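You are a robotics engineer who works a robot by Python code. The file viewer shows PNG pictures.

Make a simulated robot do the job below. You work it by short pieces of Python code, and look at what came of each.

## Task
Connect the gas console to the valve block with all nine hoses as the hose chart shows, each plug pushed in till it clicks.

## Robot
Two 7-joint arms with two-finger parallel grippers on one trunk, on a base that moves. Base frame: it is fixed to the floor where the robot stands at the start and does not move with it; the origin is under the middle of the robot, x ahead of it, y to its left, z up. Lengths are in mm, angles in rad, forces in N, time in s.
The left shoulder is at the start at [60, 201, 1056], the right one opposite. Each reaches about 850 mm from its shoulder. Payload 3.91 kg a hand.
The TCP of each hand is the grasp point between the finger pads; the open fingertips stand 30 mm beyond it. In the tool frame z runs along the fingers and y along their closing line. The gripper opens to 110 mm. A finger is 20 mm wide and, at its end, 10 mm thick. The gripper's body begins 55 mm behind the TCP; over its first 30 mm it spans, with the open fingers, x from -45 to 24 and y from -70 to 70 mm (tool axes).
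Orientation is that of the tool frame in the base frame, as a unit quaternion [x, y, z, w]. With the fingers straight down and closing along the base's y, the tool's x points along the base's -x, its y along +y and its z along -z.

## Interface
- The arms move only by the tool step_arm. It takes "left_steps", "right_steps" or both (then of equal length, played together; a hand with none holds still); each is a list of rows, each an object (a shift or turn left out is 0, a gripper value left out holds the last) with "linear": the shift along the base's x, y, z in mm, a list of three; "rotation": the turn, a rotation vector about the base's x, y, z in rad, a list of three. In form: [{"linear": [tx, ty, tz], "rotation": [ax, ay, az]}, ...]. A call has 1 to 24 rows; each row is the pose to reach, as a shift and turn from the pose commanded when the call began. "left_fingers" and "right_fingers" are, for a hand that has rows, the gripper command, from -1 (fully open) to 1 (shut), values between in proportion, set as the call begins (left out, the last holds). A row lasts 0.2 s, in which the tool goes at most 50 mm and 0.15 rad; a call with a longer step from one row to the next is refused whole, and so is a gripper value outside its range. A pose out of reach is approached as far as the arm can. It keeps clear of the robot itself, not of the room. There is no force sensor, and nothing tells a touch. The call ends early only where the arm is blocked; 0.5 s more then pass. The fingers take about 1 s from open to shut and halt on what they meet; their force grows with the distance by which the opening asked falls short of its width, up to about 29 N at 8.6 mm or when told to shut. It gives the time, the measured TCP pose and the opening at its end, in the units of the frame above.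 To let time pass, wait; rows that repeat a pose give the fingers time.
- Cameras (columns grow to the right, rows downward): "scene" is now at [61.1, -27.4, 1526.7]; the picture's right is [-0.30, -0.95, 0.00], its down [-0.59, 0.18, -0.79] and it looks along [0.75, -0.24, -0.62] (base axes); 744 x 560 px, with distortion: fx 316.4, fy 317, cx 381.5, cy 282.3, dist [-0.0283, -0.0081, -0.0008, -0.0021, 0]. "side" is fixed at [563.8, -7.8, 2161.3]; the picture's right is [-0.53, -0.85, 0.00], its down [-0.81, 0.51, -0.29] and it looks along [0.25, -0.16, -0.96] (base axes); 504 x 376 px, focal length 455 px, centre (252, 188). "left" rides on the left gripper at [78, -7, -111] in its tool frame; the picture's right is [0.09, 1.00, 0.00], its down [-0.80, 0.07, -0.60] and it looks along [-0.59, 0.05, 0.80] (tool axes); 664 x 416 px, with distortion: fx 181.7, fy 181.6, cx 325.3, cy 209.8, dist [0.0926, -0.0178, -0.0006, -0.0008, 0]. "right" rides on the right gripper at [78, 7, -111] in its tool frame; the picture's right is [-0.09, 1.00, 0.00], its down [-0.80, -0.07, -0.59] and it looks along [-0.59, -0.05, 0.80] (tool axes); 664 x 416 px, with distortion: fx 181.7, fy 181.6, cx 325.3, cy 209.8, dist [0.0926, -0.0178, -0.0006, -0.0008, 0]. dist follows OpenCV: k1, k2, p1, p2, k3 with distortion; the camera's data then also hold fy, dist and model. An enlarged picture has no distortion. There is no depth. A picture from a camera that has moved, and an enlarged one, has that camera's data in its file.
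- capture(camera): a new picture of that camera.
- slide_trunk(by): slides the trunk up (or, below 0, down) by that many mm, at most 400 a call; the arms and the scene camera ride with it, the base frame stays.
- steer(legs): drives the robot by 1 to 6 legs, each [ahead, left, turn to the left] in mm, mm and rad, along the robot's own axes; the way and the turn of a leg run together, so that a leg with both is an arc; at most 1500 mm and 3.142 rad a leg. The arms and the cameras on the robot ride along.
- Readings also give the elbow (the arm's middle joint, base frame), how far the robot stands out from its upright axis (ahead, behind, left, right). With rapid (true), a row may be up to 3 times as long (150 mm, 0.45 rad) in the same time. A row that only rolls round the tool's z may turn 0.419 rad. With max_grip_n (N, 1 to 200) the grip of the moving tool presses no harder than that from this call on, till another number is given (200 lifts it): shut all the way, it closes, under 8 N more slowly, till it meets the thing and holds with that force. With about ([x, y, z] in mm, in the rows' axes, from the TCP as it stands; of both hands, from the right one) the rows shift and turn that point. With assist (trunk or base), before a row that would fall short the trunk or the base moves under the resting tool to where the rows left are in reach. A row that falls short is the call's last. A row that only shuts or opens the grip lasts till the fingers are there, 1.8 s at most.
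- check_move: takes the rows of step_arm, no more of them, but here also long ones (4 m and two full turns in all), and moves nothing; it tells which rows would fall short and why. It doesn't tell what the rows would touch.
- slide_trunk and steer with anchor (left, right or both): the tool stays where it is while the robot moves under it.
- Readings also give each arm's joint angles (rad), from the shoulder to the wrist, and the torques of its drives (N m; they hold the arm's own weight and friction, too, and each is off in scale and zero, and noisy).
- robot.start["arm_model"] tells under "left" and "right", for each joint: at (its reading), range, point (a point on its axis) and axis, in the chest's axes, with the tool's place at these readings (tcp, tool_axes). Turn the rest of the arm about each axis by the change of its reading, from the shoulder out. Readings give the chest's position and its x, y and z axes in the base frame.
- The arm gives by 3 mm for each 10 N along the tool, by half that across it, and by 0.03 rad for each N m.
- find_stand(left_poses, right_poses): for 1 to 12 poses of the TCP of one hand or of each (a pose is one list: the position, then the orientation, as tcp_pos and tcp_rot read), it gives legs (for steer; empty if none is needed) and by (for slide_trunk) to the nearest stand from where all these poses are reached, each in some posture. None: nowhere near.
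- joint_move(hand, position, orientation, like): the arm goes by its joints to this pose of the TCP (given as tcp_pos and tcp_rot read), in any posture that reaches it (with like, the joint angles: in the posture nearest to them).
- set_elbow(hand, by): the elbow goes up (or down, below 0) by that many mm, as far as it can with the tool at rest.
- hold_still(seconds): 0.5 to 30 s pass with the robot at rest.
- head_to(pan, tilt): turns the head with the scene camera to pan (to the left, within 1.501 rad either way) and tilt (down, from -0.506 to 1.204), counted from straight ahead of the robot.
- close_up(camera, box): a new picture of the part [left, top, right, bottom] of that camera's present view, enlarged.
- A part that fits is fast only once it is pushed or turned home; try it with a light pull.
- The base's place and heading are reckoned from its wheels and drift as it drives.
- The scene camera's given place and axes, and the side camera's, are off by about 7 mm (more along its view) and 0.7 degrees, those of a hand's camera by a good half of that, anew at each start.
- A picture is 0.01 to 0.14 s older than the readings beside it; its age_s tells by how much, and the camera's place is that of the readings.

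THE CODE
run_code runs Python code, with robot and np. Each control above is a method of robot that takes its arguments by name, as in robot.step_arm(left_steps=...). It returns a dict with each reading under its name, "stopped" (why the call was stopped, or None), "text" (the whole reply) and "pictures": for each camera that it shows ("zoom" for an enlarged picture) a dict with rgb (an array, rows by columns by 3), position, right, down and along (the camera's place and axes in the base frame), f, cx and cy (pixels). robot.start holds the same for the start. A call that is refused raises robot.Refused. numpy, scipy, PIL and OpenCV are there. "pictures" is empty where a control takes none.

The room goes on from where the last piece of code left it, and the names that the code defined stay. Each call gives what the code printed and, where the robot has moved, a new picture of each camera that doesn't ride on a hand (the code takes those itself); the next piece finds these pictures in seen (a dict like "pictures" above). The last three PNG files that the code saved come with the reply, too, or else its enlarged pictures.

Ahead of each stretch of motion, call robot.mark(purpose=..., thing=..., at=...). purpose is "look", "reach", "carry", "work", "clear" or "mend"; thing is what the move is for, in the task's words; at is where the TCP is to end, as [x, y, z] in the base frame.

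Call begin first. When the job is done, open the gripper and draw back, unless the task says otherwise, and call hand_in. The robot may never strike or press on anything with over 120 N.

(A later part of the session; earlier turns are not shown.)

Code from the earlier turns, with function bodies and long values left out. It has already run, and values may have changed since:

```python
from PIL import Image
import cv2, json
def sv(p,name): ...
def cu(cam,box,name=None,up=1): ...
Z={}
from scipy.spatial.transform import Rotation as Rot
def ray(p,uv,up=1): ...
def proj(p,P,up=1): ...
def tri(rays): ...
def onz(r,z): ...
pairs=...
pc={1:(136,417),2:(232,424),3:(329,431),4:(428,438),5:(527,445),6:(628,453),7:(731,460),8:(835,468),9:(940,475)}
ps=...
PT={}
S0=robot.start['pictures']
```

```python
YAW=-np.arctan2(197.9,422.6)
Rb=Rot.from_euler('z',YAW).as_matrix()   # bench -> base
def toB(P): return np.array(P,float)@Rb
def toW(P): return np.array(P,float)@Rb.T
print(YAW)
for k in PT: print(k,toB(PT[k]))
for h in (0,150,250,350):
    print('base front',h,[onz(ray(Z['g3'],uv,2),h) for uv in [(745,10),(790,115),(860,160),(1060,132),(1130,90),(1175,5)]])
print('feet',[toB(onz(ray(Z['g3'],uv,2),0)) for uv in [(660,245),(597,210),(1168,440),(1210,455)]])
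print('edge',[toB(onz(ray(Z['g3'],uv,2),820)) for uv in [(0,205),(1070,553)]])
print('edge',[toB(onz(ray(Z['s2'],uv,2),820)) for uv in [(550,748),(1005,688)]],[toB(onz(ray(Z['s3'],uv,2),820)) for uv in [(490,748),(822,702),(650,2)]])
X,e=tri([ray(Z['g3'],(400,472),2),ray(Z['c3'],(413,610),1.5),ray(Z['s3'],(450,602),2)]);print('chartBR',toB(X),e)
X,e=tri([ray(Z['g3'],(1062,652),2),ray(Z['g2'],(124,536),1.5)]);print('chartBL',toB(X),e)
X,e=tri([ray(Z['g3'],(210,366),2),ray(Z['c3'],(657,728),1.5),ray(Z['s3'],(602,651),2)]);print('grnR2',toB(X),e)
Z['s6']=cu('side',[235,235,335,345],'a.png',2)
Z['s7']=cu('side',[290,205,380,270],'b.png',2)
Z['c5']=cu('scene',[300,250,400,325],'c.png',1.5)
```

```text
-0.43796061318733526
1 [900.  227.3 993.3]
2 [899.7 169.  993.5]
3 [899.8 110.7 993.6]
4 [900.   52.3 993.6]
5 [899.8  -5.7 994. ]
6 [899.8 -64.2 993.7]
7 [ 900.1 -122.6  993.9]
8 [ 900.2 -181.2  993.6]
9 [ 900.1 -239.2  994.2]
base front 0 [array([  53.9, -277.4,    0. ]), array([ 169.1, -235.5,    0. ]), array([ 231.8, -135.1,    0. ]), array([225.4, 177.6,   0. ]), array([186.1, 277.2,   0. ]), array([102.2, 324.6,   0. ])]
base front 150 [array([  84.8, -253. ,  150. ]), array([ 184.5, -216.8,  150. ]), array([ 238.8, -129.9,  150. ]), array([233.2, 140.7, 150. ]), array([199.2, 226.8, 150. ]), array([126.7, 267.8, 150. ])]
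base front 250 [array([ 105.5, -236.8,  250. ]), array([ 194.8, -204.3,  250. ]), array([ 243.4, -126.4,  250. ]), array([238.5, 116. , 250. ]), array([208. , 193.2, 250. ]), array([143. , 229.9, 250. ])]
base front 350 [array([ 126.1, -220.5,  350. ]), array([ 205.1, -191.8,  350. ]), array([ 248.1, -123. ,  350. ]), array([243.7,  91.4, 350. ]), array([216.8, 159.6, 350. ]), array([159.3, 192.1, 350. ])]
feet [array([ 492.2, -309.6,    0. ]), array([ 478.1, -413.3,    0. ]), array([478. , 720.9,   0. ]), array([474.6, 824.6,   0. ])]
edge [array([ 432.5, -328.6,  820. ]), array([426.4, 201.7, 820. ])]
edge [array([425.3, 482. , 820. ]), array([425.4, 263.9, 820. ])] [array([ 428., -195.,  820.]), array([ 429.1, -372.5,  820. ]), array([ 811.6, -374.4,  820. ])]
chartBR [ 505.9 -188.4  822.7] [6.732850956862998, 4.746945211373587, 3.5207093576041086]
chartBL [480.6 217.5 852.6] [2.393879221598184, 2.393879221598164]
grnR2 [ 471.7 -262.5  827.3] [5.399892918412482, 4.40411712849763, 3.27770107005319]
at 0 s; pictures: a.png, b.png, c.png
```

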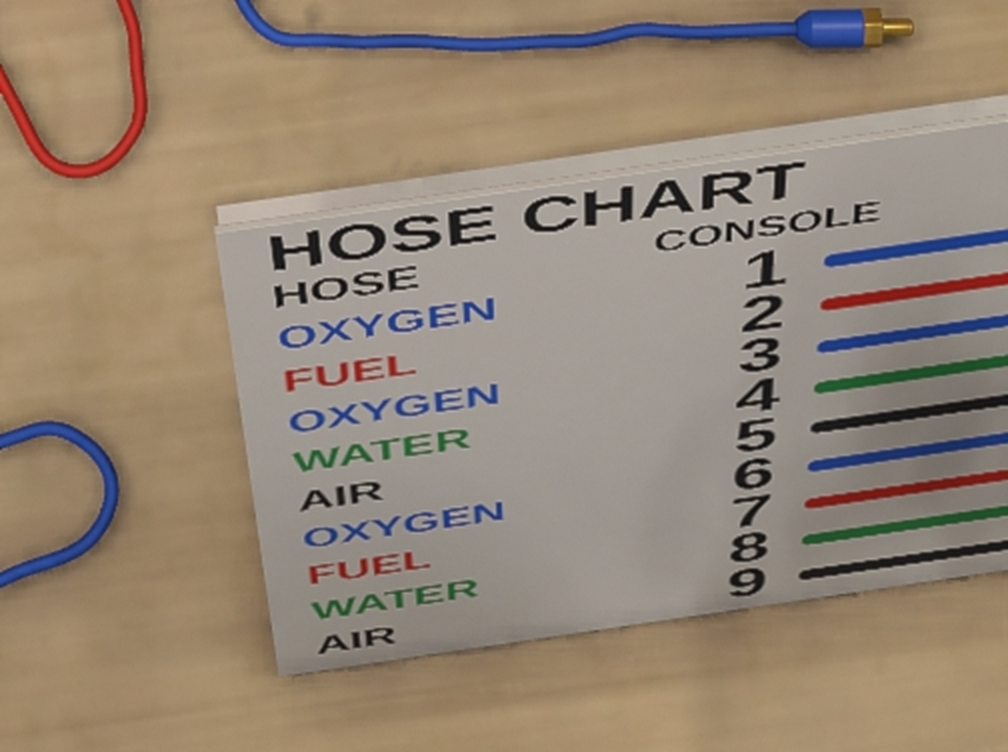

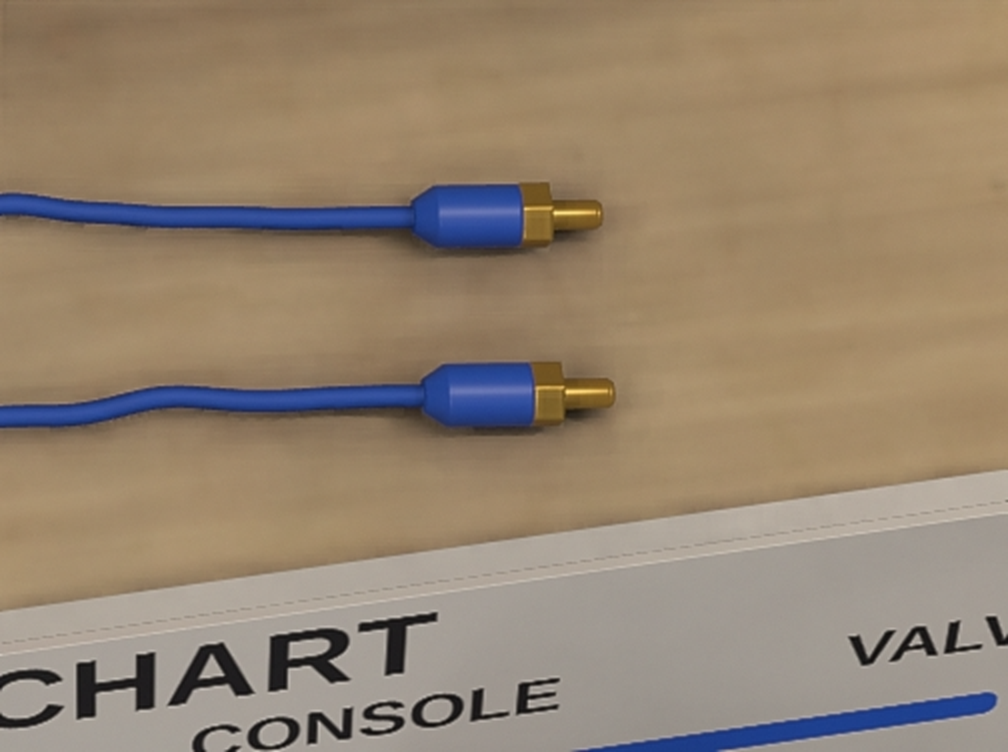

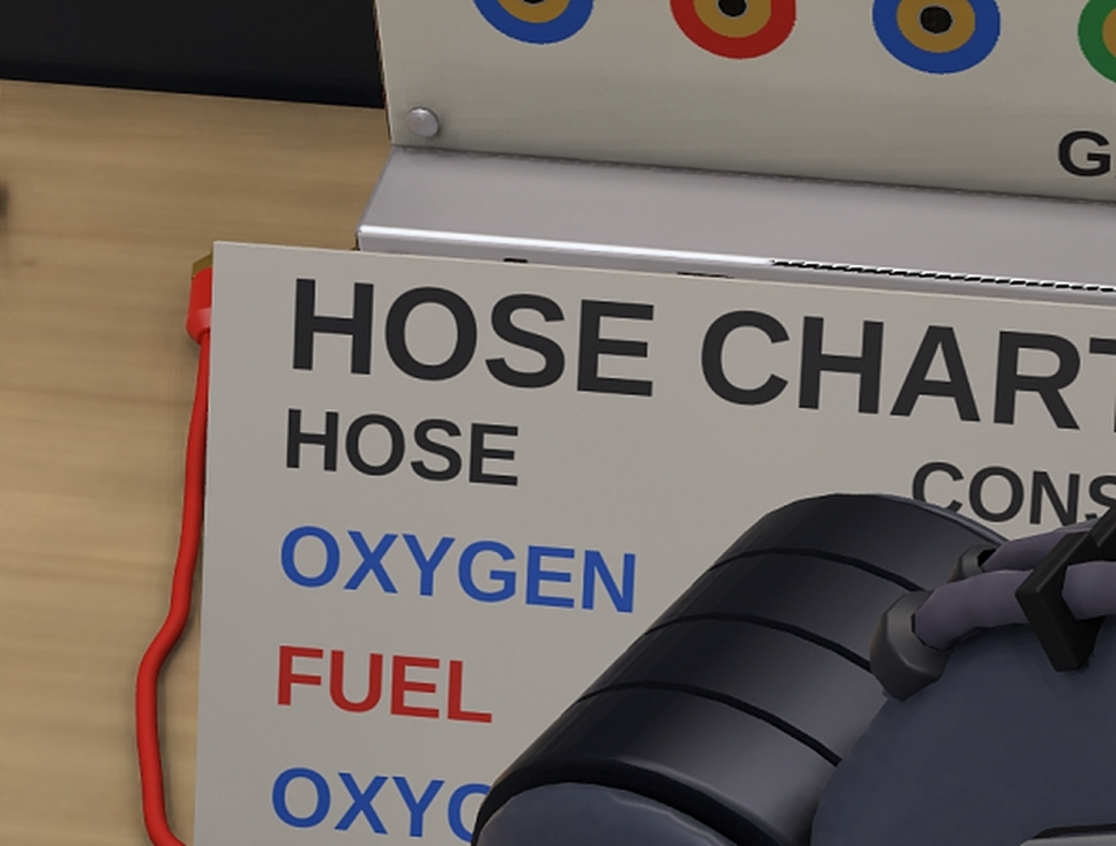

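```python
from PIL import ImageDraw
def box_edges(lo,hi):
    import itertools
    c=np.array(list(itertools.product(*zip(lo,hi))),float)
    E=[(i,j) for i in range(8) for j in range(i) if np.sum(c[i]!=c[j])==1]
    return [c[[i,j]] for i,j in E]
def circ(r,z,n=24): 
    a=np.linspace(0,2*np.pi,n+1); return np.stack([r*np.cos(a),r*np.sin(a),a*0+z],1)
def draw(p,polys,name,up=1.5,col='yellow',im=None):
    if im is None: im=Image.fromarray(p['rgb']).resize((int(p['rgb'].shape[1]*up),int(p['rgb'].shape[0]*up)),Image.LANCZOS)
    d=ImageDraw.Draw(im)
    for P in polys:
        uv=proj(p,P,up); d.line([tuple(x) for x in uv],fill=col,width=1)
    if name: im.save(name)
    return im
def handpolys(hand,w=110):
    s=-1 if hand=='left' else 1
    L=box_edges([-24,-60,-100],[24,60,-55])+box_edges([-10,w/2,-30],[10,w/2+10,30])+box_edges([-10,-w/2-10,-30],[10,-w/2,30])+[circ(42,-110),circ(42,-135)]
    cp=np.array([78,7*s,-111.]); Rc=np.array([[-0.09*s,1,0],[-0.8,-0.07*s,-0.6],[-0.59,-0.05*s,0.8]]).T
    L+=[cp+e@Rc.T for e in box_edges([-15,-15,-28],[15,15,0])]
    return L
for h,k,n in (('left','g1','a.png'),('right','g2','b.png')):
    R=Rot.from_quat(robot.start[h+'_tcp_rot']).as_matrix(); t=np.array(robot.start[h+'_tcp_pos'])
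    draw(Z[k],[t+e@R.T for e in handpolys(h)],n)
Z['l1']=cu('left',[200,140,470,290],'c.png',2)
```

```text
at 0 s; pictures: a.png, b.png, c.png
```

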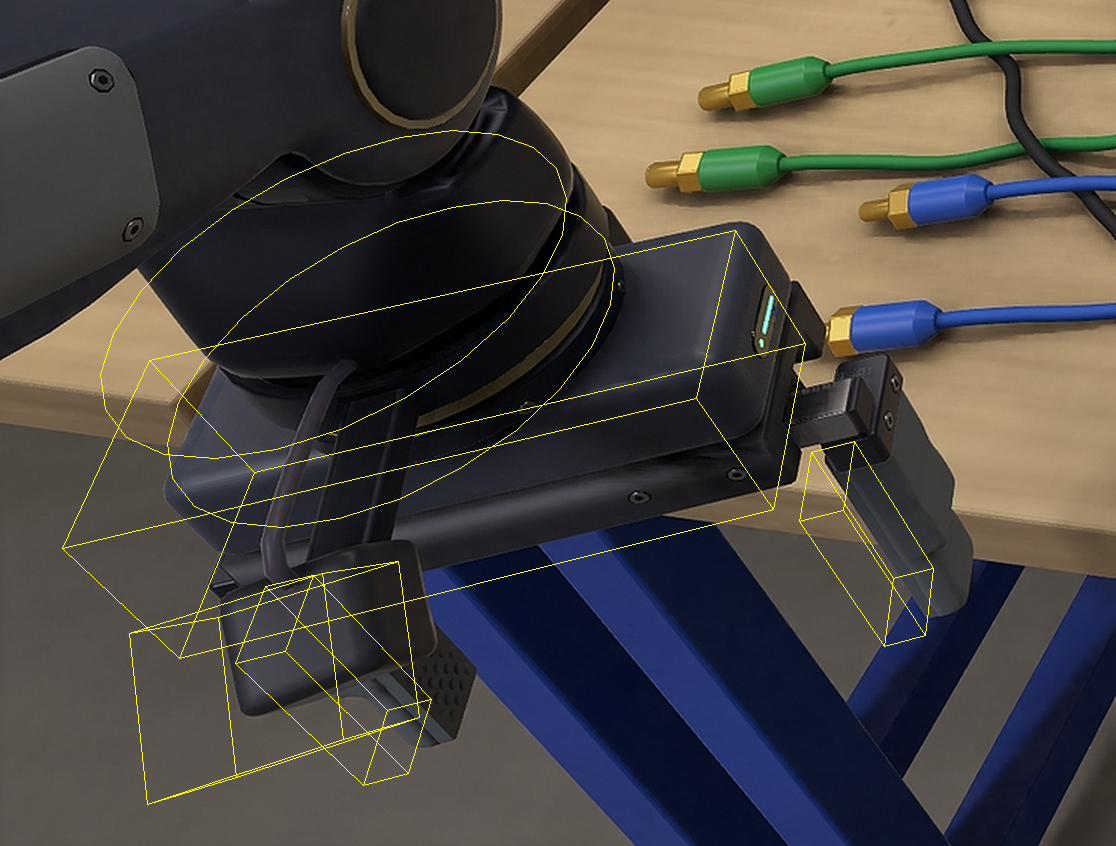

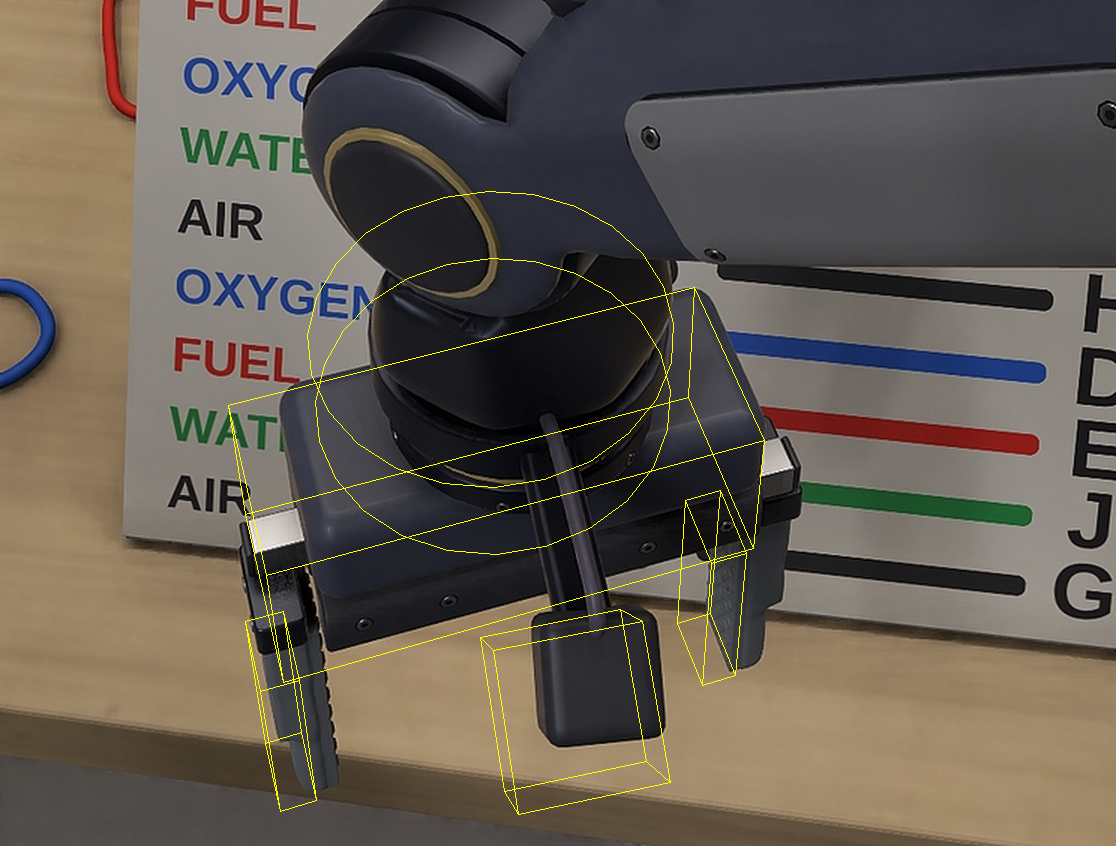

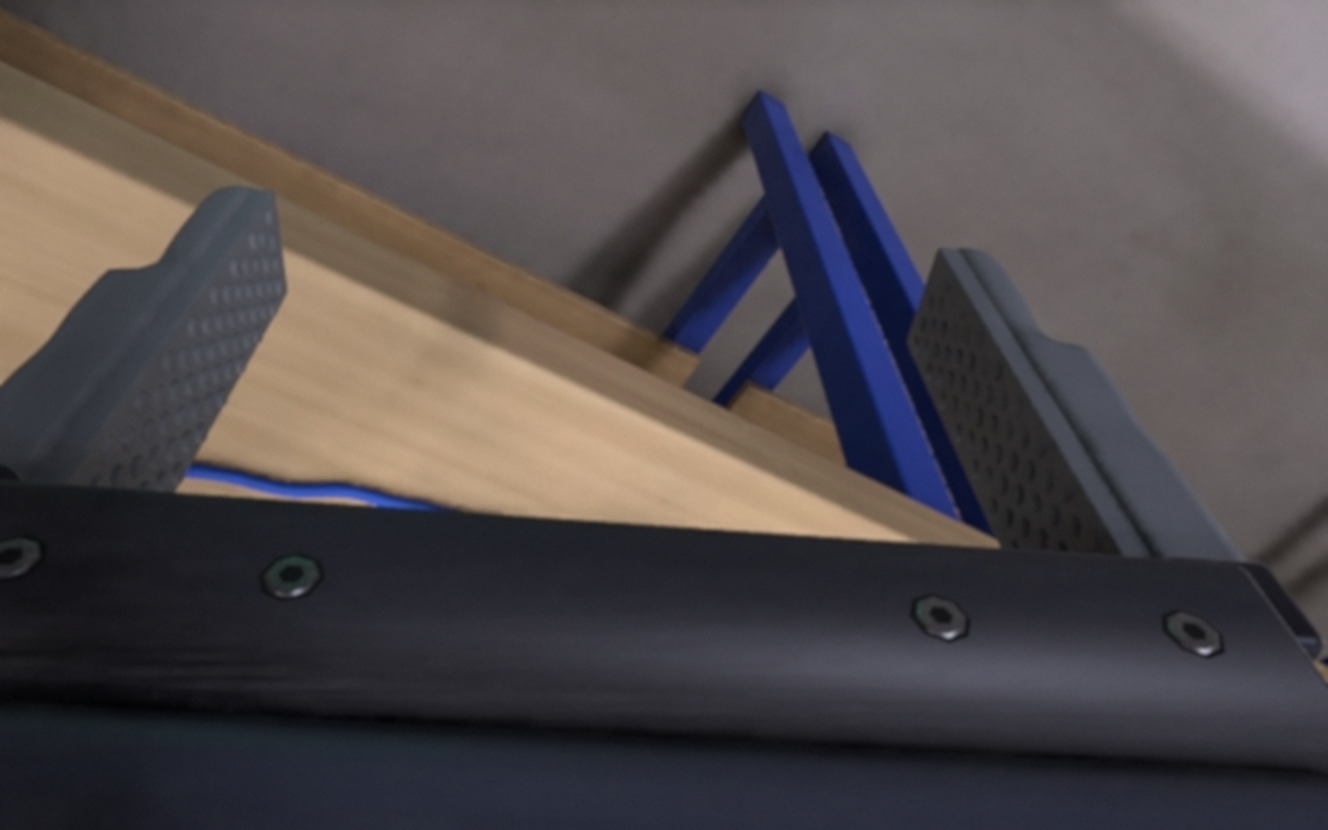

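```python
from scipy.optimize import least_squares
AM=robot.start['arm_model']
def fk(hand,q):
    m=AM[hand]; R=np.eye(3); t=np.zeros(3); pts=[]
    for i in range(7):
        p=np.array(m['point'][i]); a=np.array(m['axis'][i]); a=a/np.linalg.norm(a)
        pts.append(R@p+t)
        Ri=Rot.from_rotvec(a*(q[i]-m['at'][i])).as_matrix()
        t=R@(p-Ri@p)+t; R=R@Ri
    return R@np.array(m['tcp'])+t, R@np.array(m['tool_axes']).T, np.array(pts)
def ik(hand,pos,Rm,q0,q3=0.0,w3=3.):
    rg=np.array(AM[hand]['range'])
    def f(q):
        p,R,_=fk(hand,q)
        return np.r_[p-pos,300*Rot.from_matrix(R@Rm.T).as_rotvec(),w3*(q[2]-q3),0.2*(q-q0)]
    s=least_squares(f,np.clip(q0,rg[:,0]+1e-3,rg[:,1]-1e-3),bounds=(rg[:,0],rg[:,1]),max_nfev=60)
    return s.x,np.linalg.norm(s.fun[:6])
RD=np.diag([-1.,1,-1])
def toolR(yaw,tilt,roll=0):
    # bench frame: plug direction yaw (deg); hand leans back by tilt; roll about the plug axis (+ = hand leans to plug's right)
    return Rot.from_euler('z',yaw,degrees=True).as_matrix()@Rot.from_euler('x',roll,degrees=True).as_matrix()@Rot.from_euler('y',-tilt,degrees=True).as_matrix()@RD
print(toolR(0,30))
def segdist_chart(P):
    # distance of points (bench) to the chart board
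    P=np.atleast_2d(P); a=np.array([500.,820]); b=np.array([657.,1080]); d=b-a
    q=P[:,[0,2]]; s=np.clip((q-a)@d/(d@d),0,1); e=np.linalg.norm(q-(a+s[:,None]*d),axis=1)
    dy=np.maximum(0,np.maximum(P[:,1]-233,-190-P[:,1]))
    return np.hypot(e,dy)
def test(hand,stand,targets,dz=90,q3=0):
    Rs=Rot.from_euler('z',stand[2],degrees=True).as_matrix(); c=np.array([stand[0],stand[1],1055.6+dz])
    for n,(g,yaw,tilt) in targets.items():
        R=toolR(yaw,tilt); tcp=np.array(g,float)-24*R[:,2]
        best=None
        for q7 in (0.2,-2,2):
            q0=np.array(AM[hand]['at']); q0[6]=q7
            q,e=ik(hand,Rs.T@(tcp-c),Rs.T@R,q0,q3)
            if best is None or e<best[1]-1: best=(q,e)
        q,e=best
        pts=fk(hand,q)[2]@Rs.T+c
        fa=pts[3]+np.linspace(0,1,20)[:,None]*(pts[5]-pts[3])
        print(f'{n:7s} err {e:5.1f} q',np.array2string(q,precision=2),'elbow',pts[3],'fore-chart %.0f'%segdist_chart(fa).min())
TG={'A':((824,227,875),0,22),'C':((824,110,875),0,22),'E':((824,-6,875),0,22),'H':((824,-181,875),0,22),'J':((824,-239,875),0,22),
'1':((860,227,994),0,35),'3':((860,110,994),0,35),'5':((860,-6,994),0,35),'9':((880,-239,994),0,35),
'blkA':((850,692,829),83,22),'blkB':((700,645,829),52,22),'grn':((555,640,829),102,22),'blueB':((500,520,829),105,22),'blueA':((1005,655,829),25,22),'redA':((790,480,829),172,22),'redB':((950,330,829),5,22),'blueC':((745,-5,829),-97,22)}
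for st in [(250,100,0),(250,120,-20)]:
    print(st); test('left',st,TG)
```

```text
[[-0.9  0.   0.5]
 [ 0.   1.   0. ]
 [-0.5  0.  -0.9]]
(250, 100, 0)
A       err   0.0 q [-0.12  0.97 -0.    1.66 -1.2   0.39  1.15] elbow [ 585.2  335.6 1336.7] fore-chart 73
C       err   0.0 q [-0.36  1.11 -0.    1.51 -1.08  0.5   1.25] elbow [ 592.   252.6 1323.2] fore-chart 73
E       err   0.0 q [-0.56  1.29 -0.    1.23 -0.87  0.65  1.21] elbow [ 583.4  170.7 1292.7] fore-chart 69
H       err   0.0 q [-0.79  1.85 -0.    0.13 -0.56  1.17  0.95] elbow [ 537.    52.4 1136.3] fore-chart 26
J       err  36.1 q [-0.84  1.91  0.    0.03 -0.55  1.17  0.97] elbow [ 519.7   38.6 1120.8] fore-chart 16
1       err   0.0 q [-0.19  0.75 -0.    1.7  -1.32  0.41  1.26] elbow [ 533.2  344.6 1394.5] fore-chart 124
3       err   0.0 q [-0.43  0.9  -0.    1.56 -1.23  0.55  1.37] elbow [ 549.1  269.2 1381.1] fore-chart 124
5       err   0.0 q [-0.62  1.1  -0.    1.28 -1.06  0.7   1.33] elbow [ 552.7  188.6 1350.5] fore-chart 124
9       err  40.3 q [-0.86  1.78  0.    0.03 -0.72  1.15  0.97] elbow [ 523.3   41.1 1166.5] fore-chart 92
blkA    err   0.0 q [ 0.55  1.28 -0.    0.59 -0.74  0.94  1.24] elbow [ 584.8  492.4 1180.6] fore-chart 287
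blkB    err   0.0 q [ 0.71  0.81 -0.01  1.62 -1.31  0.31  1.35] elbow [ 493.9  531.6 1309.3] fore-chart 338
grn     err   0.0 q [ 0.8   0.71 -0.    1.89 -1.52  0.54  2.36] elbow [ 461.4  538.  1332.3] fore-chart 327
blueB   err   0.0 q [ 0.65  0.71 -0.01  2.27  1.24 -0.66 -0.09] elbow [ 484.   513.7 1341.4] fore-chart 225
blueA   err  46.5 q [ 0.5   1.55  0.    0.03 -0.3   0.93 -0.04] elbow [ 605.1  455.3 1097. ] fore-chart 229
redA    err   0.0 q [ 0.33  1.26 -0.01  0.79 -0.49  1.38  2.91] elbow [ 613.2  433.3 1207.7] fore-chart 227
redB    err   0.0 q [ 0.1   1.24 -0.    1.03 -0.66  0.53  0.44] elbow [ 626.5  368.3 1237.9] fore-chart 155
blueC   err   0.0 q [-0.36  1.28  0.01  1.34  0.06  0.55 -1.38] elbow [ 611.5  227.5 1275.8] fore-chart 64
(250, 120, -20)
A       err   0.0 q [ 0.22  0.76  0.    1.92 -1.62  0.36  1.6 ] elbow [ 631.4  336.2 1359.4] fore-chart 79
C       err   0.0 q [-0.05  0.9  -0.    1.78 -1.41  0.48  1.63] elbow [ 642.5  253.2 1347.5] fore-chart 79
E       err   0.0 q [-0.27  1.08 -0.    1.51 -1.13  0.6   1.53] elbow [ 636.   170.8 1323.2] fore-chart 77
H       err   0.0 q [-0.5   1.46 -0.    0.81 -0.77  0.92  1.28] elbow [ 601.8   56.8 1236.5] fore-chart 65
J       err   0.0 q [-0.56  1.73 -0.    0.26 -0.65  1.16  1.12] elbow [ 575.5   18.2 1156.2] fore-chart 38
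1       err   0.0 q [ 0.13  0.5  -0.    1.96 -1.62  0.4   1.58] elbow [ 565.3  348.8 1417.9] fore-chart 124
3       err   0.0 q [-0.14  0.67 -0.    1.82 -1.47  0.57  1.66] elbow [ 589.8  277.3 1405.5] fore-chart 124
5       err   0.0 q [-0.35  0.88 -0.    1.56 -1.27  0.71  1.61] elbow [ 598.9  196.6 1380.3] fore-chart 124
9       err   0.0 q [-0.59  1.65 -0.    0.13 -0.81  1.23  1.07] elbow [ 572.8   18.7 1184.7] fore-chart 103
blkA    err   0.0 q [ 0.95  1.   -0.01  0.98 -0.74  0.73  1.32] elbow [ 624.1  496.4 1238.2] fore-chart 308
blkB    err   0.0 q [ 0.96  0.69 -0.29  1.77  0.05 -0.    0.06] elbow [ 576.1  486.3 1331.2] fore-chart 320
grn     err   0.0 q [ 1.29  0.6  -0.01  2.01  1.37 -0.37 -0.59] elbow [ 514.9  522.  1346. ] fore-chart 327
blueB   err   0.0 q [ 1.17  0.61 -0.01  2.41  0.84 -0.61  0.17] elbow [ 534.7  510.2 1344.4] fore-chart 225
blueA   err   2.4 q [ 0.89  1.44  0.    0.03 -0.18  1.01 -0.11] elbow [ 660.3  461.2 1097.1] fore-chart 229
redA    err   0.8 q [ 1.23  1.3   1.18  1.17 -1.46  1.67 -3.  ] elbow [ 586.1  551.2 1126.5] fore-chart 286
redB    err   0.0 q [ 0.46  0.98 -0.01  1.37 -0.87  0.35  0.67] elbow [ 671.6  373.2 1281.3] fore-chart 179
blueC   err   0.0 q [-0.05  1.08  0.02  1.62  0.01  0.36 -1.32] elbow [ 666.9  226.9 1302.1] fore-chart 81
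at 0 s; pictures: none, as the robot has not moved
```

```python
from scipy.spatial.transform import Slerp
FR={'R':Rb.copy(),'t':np.zeros(3)}      # bench -> base
def toB(P): return (np.array(P,float)-FR['t'])@FR['R']
def toW(P): return np.array(P,float)@FR['R'].T+FR['t']
ST={'r':robot.start}
CMD={}
def meas(hand,r=None):
    r=r or ST['r']; return np.array(r[hand+'_tcp_pos'],float),Rot.from_quat(r[hand+'_tcp_rot']).as_matrix()
def sync(hands=('left','right')):
    for h in hands: CMD[h]=meas(h)
sync()
def measB(hand):
    p,R=meas(hand); return toB(p),FR['R'].T@R
def cmdB(hand):
    p,R=CMD[hand]; return toB(p),FR['R'].T@R
def chestB():
    r=ST['r']; return toB(r['chest position']),FR['R'].T@np.array(r['chest axes']).T
def dense(wps,blend=60):
    # wps: list of (p,R); rounded polyline, returns dense list
    P=np.array([w[0] for w in wps],float); Rs=Rot.from_matrix([w[1] for w in wps]); n=len(P)
    L=[max(np.linalg.norm(P[i+1]-P[i]),330*(Rs[i+1]*Rs[i].inv()).magnitude(),1e-3) for i in range(n-1)]
    def at(i,s): return P[i]+(P[i+1]-P[i])*s, Rot.from_rotvec((Rs[i+1]*Rs[i].inv()).as_rotvec()*s)*Rs[i]
    def mix(a,b,s): return a[0]+(b[0]-a[0])*s, Rot.from_rotvec((b[1]*a[1].inv()).as_rotvec()*s)*a[1]
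    bl=[0]+[min(blend[i-1] if hasattr(blend,'__len__') else blend,L[i-1]/2,L[i]/2) for i in range(1,n-1)]+[0]
    out=[]
    for i in range(n-1):
        s0=bl[i]/L[i]; s1=1-bl[i+1]/L[i]
        for s in np.linspace(s0,s1,max(2,int((s1-s0)*L[i]/4)+1)): out.append(at(i,s))
        if i<n-2 and bl[i+1]>0:
            a=at(i,s1); b=at(i,1); c=at(i+1,bl[i+1]/L[i+1])
            for s in np.linspace(0,1,14)[1:-1]: out.append(mix(mix(a,b,s),mix(b,c,s),s))
    return out
def rows_of(wps,vmax=44,blend=60,vend=10,v0=16,acc=14):
    D=dense(wps,blend)
    ds=[max(np.linalg.norm(D[i+1][0]-D[i][0]),330*(D[i+1][1]*D[i][1].inv()).magnitude(),1e-6) for i in range(len(D)-1)]
    s=np.r_[0,np.cumsum(ds)]; T=s[-1]
    n=1
    while True:
        v=np.array([min(vmax,v0+acc*i,vend+acc*(n-1-i)) for i in range(n)],float)
        if v.sum()>=T: break
        n+=1
    ss=np.cumsum(v)/v.sum()*T
    Pp=np.array([d[0] for d in D]); sl=Slerp(s,Rot.concatenate([d[1] for d in D]))
    return [(np.array([np.interp(x,s,Pp[:,k]) for k in range(3)]),sl(min(x,T)).as_matrix()) for x in ss]
def hand_pts(hand,w):
    s=-1 if hand=='left' else 1
    def bx(lo,hi,st=12):
        g=[np.linspace(a,b,max(2,int((b-a)/st)+1)) for a,b in zip(lo,hi)]
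        return np.array(np.meshgrid(*g)).reshape(3,-1).T
    cp=np.array([78,7*s,-111.]); Rc=np.array([[-0.09*s,1,0],[-0.8,-0.07*s,-0.6],[-0.59,-0.05*s,0.8]]).T
    hw=max(58,w/2+15)
    return {'fing':np.r_[bx([-10,w/2,-55],[10,w/2+10,30]),bx([-10,-w/2-10,-55],[10,-w/2,30])],
     'body':np.r_[bx([-26,-hw,-100],[24,hw,-55]),bx([-45,-25,-100],[-24,25,-55])],
     'wrist':np.concatenate([circ(42,z,16) for z in range(-100,-200,-20)]),
     'cam':cp+bx([-14,-14,-26],[14,14,0])@Rc.T}
GEO={'Xc':900.,'Xv':864.,'zt':820.,'zv':930.,'ztop':1148.,'Y0':-285.,'Y1':274.}
def boxd(P,lo,hi):
    d=np.maximum(np.array(lo)-P,P-np.array(hi)); return np.linalg.norm(np.maximum(d,0),axis=1)+np.minimum(d.max(1),0)
EXTRA={}
def obst(P):
    G=GEO
    o={'chart':segdist_chart(P),'console':boxd(P,[G['Xc'],G['Y0'],700],[1090,G['Y1'],G['ztop']]),
       'gauge':boxd(P,[G['Xc']-17,-235,1050],[950,225,1122]),'valve':boxd(P,[G['Xv'],G['Y0'],700],[950,G['Y1'],G['zv']]),
       'pipes':boxd(P,[950,-215,1140],[1100,205,1260]),
       'table':boxd(P,[427,-2000,770],[1100,2000,G['zt']]),'wall':1095-P[:,0]}
    for k,(lo,hi) in EXTRA.items(): o[k]=boxd(P,lo,hi)
    return o
def clearance(hand,rows,w=40,q=None,chest=None,show=30,verbose=True,q3=None):
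    c,Rc=chest or chestB(); q=np.array(ST['r'][hand+'_joint angles'] if q is None else q)
    HP=hand_pts(hand,w); worst={}; qs=[]
    if q3 is None: q3=q[2]
    for i,(p,R) in enumerate(rows):
        q,e=ik(hand,Rc.T@(p-c),Rc.T@R,q,q3,w3=0.5); qs.append(q)
        pts=fk(hand,q)[2]@Rc.T+c
        parts={k:(p+v@R.T,0) for k,v in HP.items()}
        parts['fore']=(pts[3]+np.linspace(0,1,16)[:,None]*(p-205*R[:,2]-pts[3]),50)
        parts['upper']=(pts[1]+np.linspace(0,1,10)[:,None]*(pts[3]-pts[1]),65)
        for k,(P,rad) in parts.items():
            for o,d in obst(P).items():
                m=d.min()-rad
                if m<worst.get((k,o),(1e9,))[0]: worst[(k,o)]=(m,i)
        if e>2: worst[('reach','')]=min(worst.get(('reach',''),(0,i)),(-e,i))
    qs=np.array(qs)
    if verbose:
        print(len(rows),'rows;',{a+'-'+b:(round(float(v[0])),v[1]) for (a,b),v in worst.items() if v[0]<show},'| q_end',np.array2string(qs[-1],precision=2),'min|q6| %.2f'%np.abs(qs[:,5]).min(),'max dq %.2f'%(np.abs(np.diff(qs,axis=0)).max() if len(qs)>1 else 0))
    return qs
def steps_of(hand,rows):
    p0,R0=CMD[hand]
    return [{'linear':[float(x) for x in toW(p)-p0],'rotation':[float(x) for x in Rot.from_matrix(FR['R']@R@R0.T).as_rotvec()]} for p,R in rows]
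def play(rows,fingers=None,quiet=False,**kw):
    # rows: {hand:[(p,R) in bench]}
    n=max(len(v) for v in rows.values())
    rows={h:list(v)+[v[-1]]*(n-len(v)) for h,v in rows.items()}
    nch=-(-n//24); size=-(-n//nch)
    for a in range(0,n,size):
        args=dict(kw)
        for h,v in rows.items():
            args[h+'_steps']=steps_of(h,v[a:a+size])
            if fingers and h in fingers and a==0: args[h+'_fingers']=float(fingers[h])
        r=robot.step_arm(**args); ST['r']=r
        for h,v in rows.items():
            p,R=v[a:a+size][-1]; CMD[h]=(toW(p),FR['R']@R)
        if r['stopped']:
            print('STOPPED',r['stopped']); print(r['text']); sync(list(rows)); return r
    if not quiet:
        for h in rows: report(h)
    return r
def report(h):
    r=ST['r']; p,R=measB(h); pc,Rc=cmdB(h)
    print(h,'t',r['clock'],'tcpB',p,'err',p-pc,'roterr(mrad)',1000*Rot.from_matrix(R@Rc.T).as_rotvec(),'w',r[h+'_grip_width'],'q',np.array2string(np.array(r[h+'_joint angles']),precision=2),'elbowB',toB(r[h+'_elbow']),'chest z',r['chest position'][2])
def fing(w): return 1-2*w/110
STAND=(265,90,-20)
TG2={'gR2':((505,-263,829),178,22),'J':((824,-239,875),0,22),'8':((860,-181,994),0,35),'9':((880,-239,994),0,35)}
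test('right',STAND,TG2)
```

```text
gR2     err   0.0 q [ 0.16  0.93  0.01  1.88 -0.72  0.82 -2.91] elbow [ 463.9 -313.4 1322.4] fore-chart 84
J       err   0.0 q [-0.06  1.07  0.    1.36 -0.57  0.42  0.14] elbow [ 515.4 -256.8 1305. ] fore-chart 81
8       err   0.0 q [-0.23  0.88 -0.    1.47 -0.72  0.33  0.41] elbow [ 482.8 -222.2 1369.1] fore-chart 124
9       err   0.0 q [-0.13  0.92  0.    1.32 -0.46  0.38  0.06] elbow [ 487.1 -246.2 1351.5] fore-chart 144
at 0 s; pictures: none, as the robot has not moved
```

```python
def plug_from(p,tip,rear,up,z=828.5):
    a=toB(onz(ray(p,tip,up),z)); b=toB(onz(ray(p,rear,up),z)); d=a-b
    return a,np.degrees(np.arctan2(d[1],d[0])),np.linalg.norm(d)
for n,k,t,r_ in [('redB_out','s1',(703,172),(728,251)),('redB_in','s1',(785,144),(812,223)),('blueA1','s1',(148,159),(205,221)),('blueA2','s1',(84,224),(137,290)),('blkA1','s1',(65,412),(158,405)),('blkA2','s1',(62,487),(156,485)),('redA1','s1',(522,606),(522,515)),('redA2','s1',(634,575),(588,497)),
  ('blkB1','s2',(189,90),(268,148)),('blkB2','s2',(111,191),(192,248)),('grn1','s2',(113,464),(207,412)),('grn2','s2',(128,549),(230,507)),('blueB1','s2',(327,532),(426,490)),('blueB2','s2',(356,656),(457,611)),
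  ('grnR1','s3',(511,657),(497,560)),('grnR2','s3',(602,653),(587,554)),('blueC1','s7',(603,214),(412,217)),('blueC2','s7',(615,392),(422,395))]:
    print(n,*plug_from(Z[k],t,r_,2))
pl=[(728,251),(745,320),(775,400),(800,470),(803,515),(830,575),(862,626),(890,636),(918,622),(936,580),(930,520),(895,440),(850,350),(835,280),(812,223)]
P=np.array([toB(onz(ray(Z['s1'],u,2),823)) for u in pl]); print(P[:,:2].T, np.linalg.norm(np.diff(P,axis=0),axis=1).sum())
# valve ports on plane X=864
def onX(p,uv,up,X):
    o,d=ray(p,uv,up); o=toB(o); d=d@FR['R']; return o+d*(X-o[0])/d[0]
for n,k,uv in [('A','s4',(267,510)),('B','s4',(425,491)),('E','s4',(894,433)),('G','s5',(333,552)),('J','s5',(643,516)),('1','s4',(242,310)),('9','s5',(717,305))]:
    print(n,onX(Z[k],uv,2,864 if n>'9' else 900))
```

```text
redB_out [982.6 370.2 828.5] 11.770420833219442 49.37144828411769
redB_in [993.7 322.5 828.5] 12.4474823310203 49.91860916537561
blueA1 [1028.9  682.   828.5] 37.272471845042446 51.524529970883826
blueA2 [994.5 718.5 828.5] 34.30097719191193 51.418728566603576
blkA1 [886.7 729.9 828.5] 87.41953281400545 50.898168598063236
blkA2 [844.8 731.9 828.5] 84.21220118626653 51.14051858934519
redA1 [749.1 487.  828.5] 176.49829096235604 49.57838870988848
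redA2 [758.5 426.  828.5] -154.58936675767904 50.54930844430186
blkB1 [758.8 641.3 828.5] 48.550158023056504 51.669436540135116
blkB2 [712.8 681.5 828.5] 50.024467299784064 51.622495239178946
grn1 [580.6 683.  828.5] 112.28498094043904 49.900149753056134
grn2 [540.2 676.6 828.5] 105.15008745374064 51.28013984229611
blueB1 [536.2 580.9 828.5] 105.62906255431506 50.432838580541095
blueB2 [478.1 569.6 828.5] 106.36700923070131 51.08556973573831
grnR1 [ 471.4 -213.2  828.5] 175.74535670182618 49.230446915970724
grnR2 [ 467.6 -260.9  828.5] 175.5491049455272 50.29536666297816
blueC1 [775.1 -76.7 828.5] -96.10970416675595 51.02478378394167
blueC2 [727.4 -71.2 828.5] -96.12856372871246 51.027852660026106
[[936.1 894.8 847.  806.1 781.1 746.5 716.9 709.8 715.4 736.8 769.8 816.5 870.4 911.8 946.7]
 [360.6 354.6 342.2 332.1 332.8 321.4 307.  292.6 276.8 264.7 264.4 278.6 298.1 302.5 312.1]] 501.9773454338248
A [864.  232.1 855.2]
B [864.  172.4 855.4]
E [864.   -5.3 858.5]
G [ 864.  -123.   861.9]
J [ 864.  -242.3  860.6]
1 [900.  232.6 987.3]
9 [ 900.  -235.4  993.6]
at 0 s; pictures: none, as the robot has not moved
```

```python
def fromRobot(p,yaw,tilt):
    return toB(p), FR['R'].T@toolR(yaw,tilt)
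L=rows_of([cmdB('left'),fromRobot((400,455,1000),30,20)])
Rr=rows_of([cmdB('right'),fromRobot((330,-260,1000),75,8),fromRobot((310,-370,1000),150,15)],vmax=46)
clearance('left',L,110); clearance('right',Rr,110)
n=len(Rr); 
print(robot.check_move(left_steps=steps_of('left',L+[L[-1]]*(min(n,24)-len(L))),right_steps=steps_of('right',Rr[:24]))['text'])
```

```text
8 rows; {} | q_end [ 0.51  0.11 -0.01  1.9  -0.47  0.65  0.27] min|q6| 0.65 max dq 0.10
22 rows; {} | q_end [ 0.57  0.13  0.15  1.89 -0.32  1.27 -2.87] min|q6| 0.93 max dq 0.22
every row is in reach
at 0 s; pictures: scene, side
```

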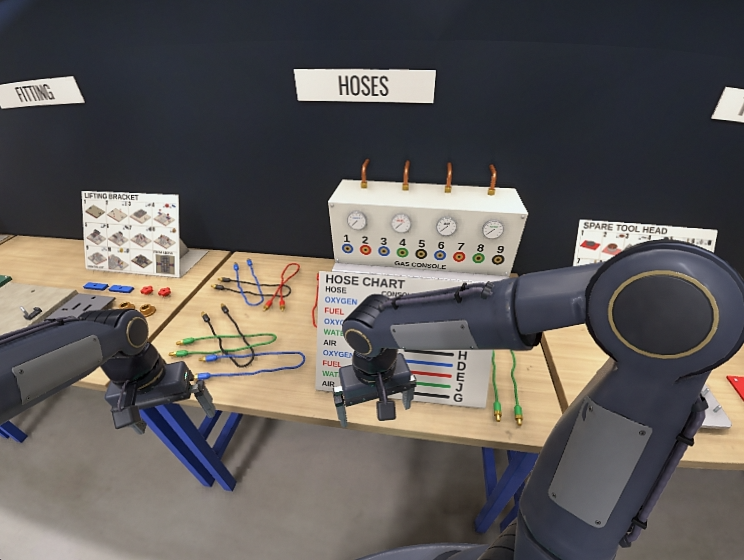

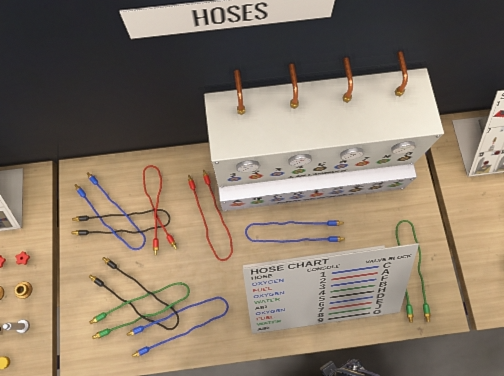

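```python
L=rows_of([cmdB('left'),fromRobot((400,455,1000),30,20)],vmax=22)
Rr=rows_of([cmdB('right'),fromRobot((330,-260,1000),70,8),fromRobot((310,-360,1000),135,15)],vmax=46)
robot.mark(purpose='reach',thing='hoses',at=[400,455,1000])
r=play({'left':L,'right':Rr},fingers={'left':fing(40),'right':fing(40)})
r=robot.slide_trunk(by=88); ST['r']=r; sync(); print(r['text'])
for c in ('left','right'):
    p=robot.capture(camera=c)['pictures'][c]; Z[c+'1']=p; Image.fromarray(p['rgb']).resize((1328,832),Image.LANCZOS).save(c+'.png')
```

```text
left t 5.2 tcpB [ 167.9  580.4 1000.4] err [-1.4 -1.3  0.4] roterr(mrad) [-3.5 -0.7 -4.6] w 40.0 q [ 0.29  0.11 -0.25  1.9  -0.41  0.63  0.2 ] elbowB [ -50.4  336.1 1369.8] chest z 1055.6
right t 5.2 tcpB [ 433.3 -195.3 1000.8] err [-0.1 -0.7  0.8] roterr(mrad) [ 1.7 -1.1 -3.2] w 40.1 q [ 0.34  0.1  -0.11  1.92 -0.23  1.23 -2.69] elbowB [ 222.  -255.9 1370. ] chest z 1055.6
clock: 6.8
left_tcp_pos: [398.1, 455.8, 1087.3]
left_tcp_rot: [-0.253, 0.952, 0.043, 0.167]
left_grip_width: 40.0
left_joint angles: [0.295, 0.113, -0.246, 1.901, -0.41, 0.632, 0.202]
left_joint torques: [-2.12, -12.95, 0.85, -4.71, 0.02, -0.07, -0.03]
left_elbow: [95.5, 329.2, 1454.8]
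right_tcp_pos: [310.2, -358.7, 1088.2]
right_tcp_rot: [0.916, -0.381, -0.12, -0.051]
right_grip_width: 40.1
right_joint angles: [0.342, 0.101, -0.106, 1.916, -0.225, 1.229, -2.684]
right_joint torques: [-1.25, -8.95, 1.55, -4.23, 0.08, 0.36, 0.02]
right_elbow: [91.2, -327.1, 1457.9]
trunk travel left (down, up): [-588.0, 2.0]
robot x, y, heading: [-0.9, 0.8, 0.001]
stands out: [430.0, 287.0, 506.0, 466.0]
chest position: [0.2, -0.4, 1144.3]
chest axes: [[1.0, 0.0, -0.0012], [0.0, 1.0, 0.0], [0.0012, 0.0, 1.0]]
head pan, tilt: [-0.304, 0.661]
at 7 s; pictures: scene, side, left.png, right.png
```

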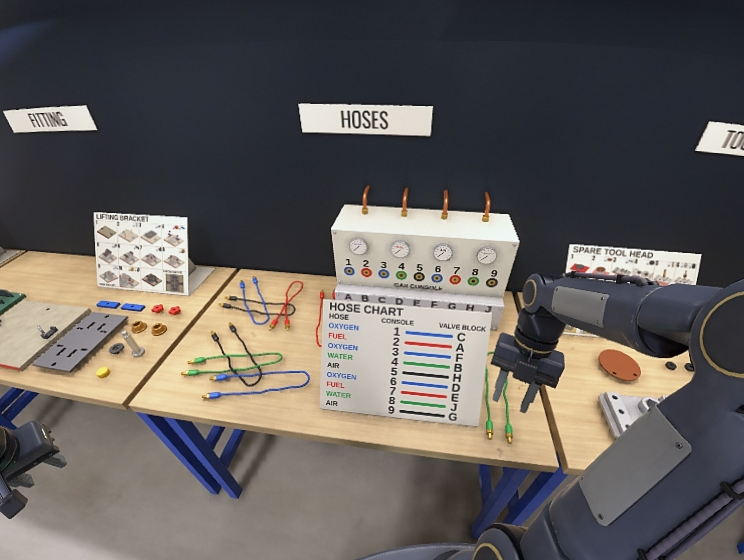

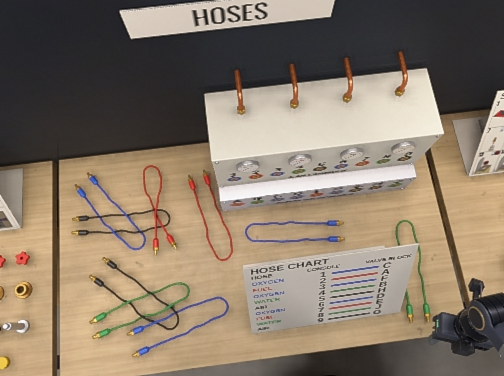

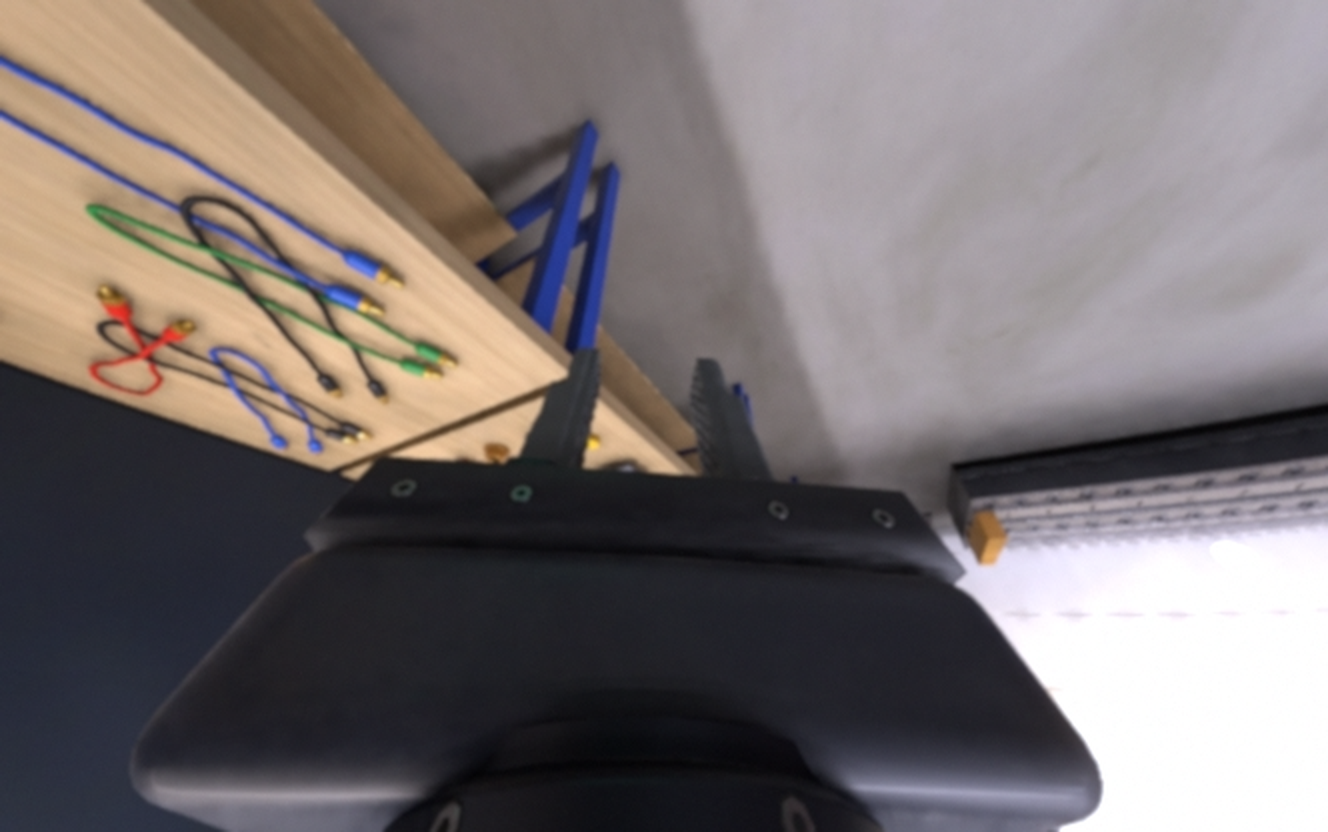

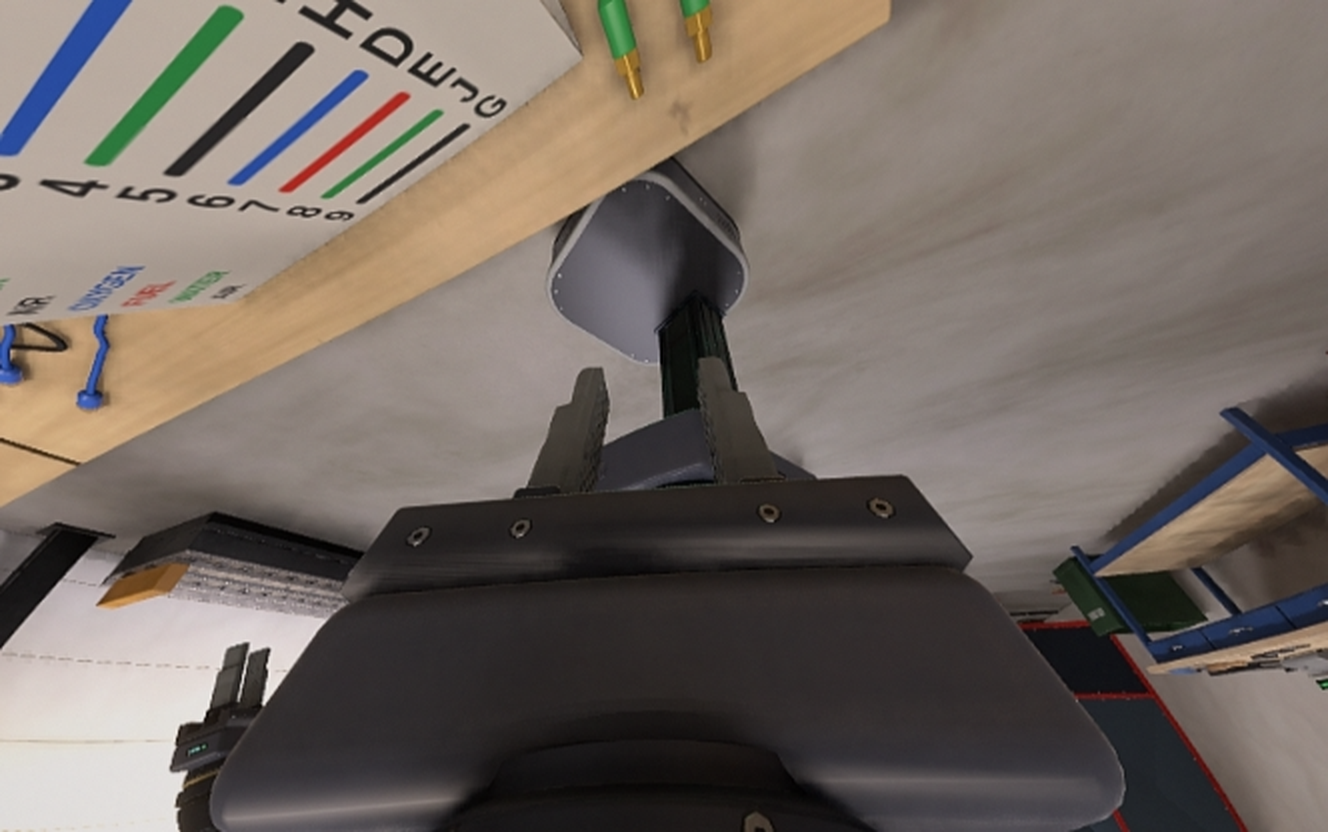

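```python
Z['r2']=cu('right',[255,70,425,260],'a.png',2)
p=Z['right1']
for uv in [(700,410),(605,445),(812,480)]:
    print(uv,[onz(ray(p,uv,2),z) for z in (700,780,860,940)])
print('col',[onz(ray(p,uv,2),250) for uv in [(657,332),(697,293),(722,320)]])
print('base',[onz(ray(p,uv,2),250) for uv in [(548,280),(585,205),(640,172),(740,250),(748,280),(640,362)]])
Z['c6']=cu('scene',[322,225,530,330],'b.png',1.5)
Z['c7']=cu('scene',[340,440,640,560],'c.png',1.5)
```

```text
(700, 410) [array([-74.1, -74.1, 700. ]), array([   1.7, -135.3,  780. ]), array([  77.5, -196.5,  860. ]), array([ 153.3, -257.7,  940. ])]
(605, 445) [array([  6.6, 149.3, 700. ]), array([ 68.9,  50.6, 780. ]), array([131.1, -48.1, 860. ]), array([ 193.4, -146.8,  940. ])]
(812, 480) [array([-516.2,  -56.2,  700. ]), array([-366.2, -120.4,  780. ]), array([-216.1, -184.6,  860. ]), array([ -66.1, -248.8,  940. ])]
col [array([-118.8,   89.5,  250. ]), array([-119.2,  -83.4,  250. ]), array([-243.9,  -67.7,  250. ])]
base [array([221.2, 147.3, 250. ]), array([241.3, -73.9, 250. ]), array([ 183.8, -204.5,  250. ]), array([-117.9, -236.2,  250. ]), array([-200.4, -198. ,  250. ]), array([-155.5,  220.5,  250. ])]
at 7 s; pictures: a.png, b.png, c.png
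```

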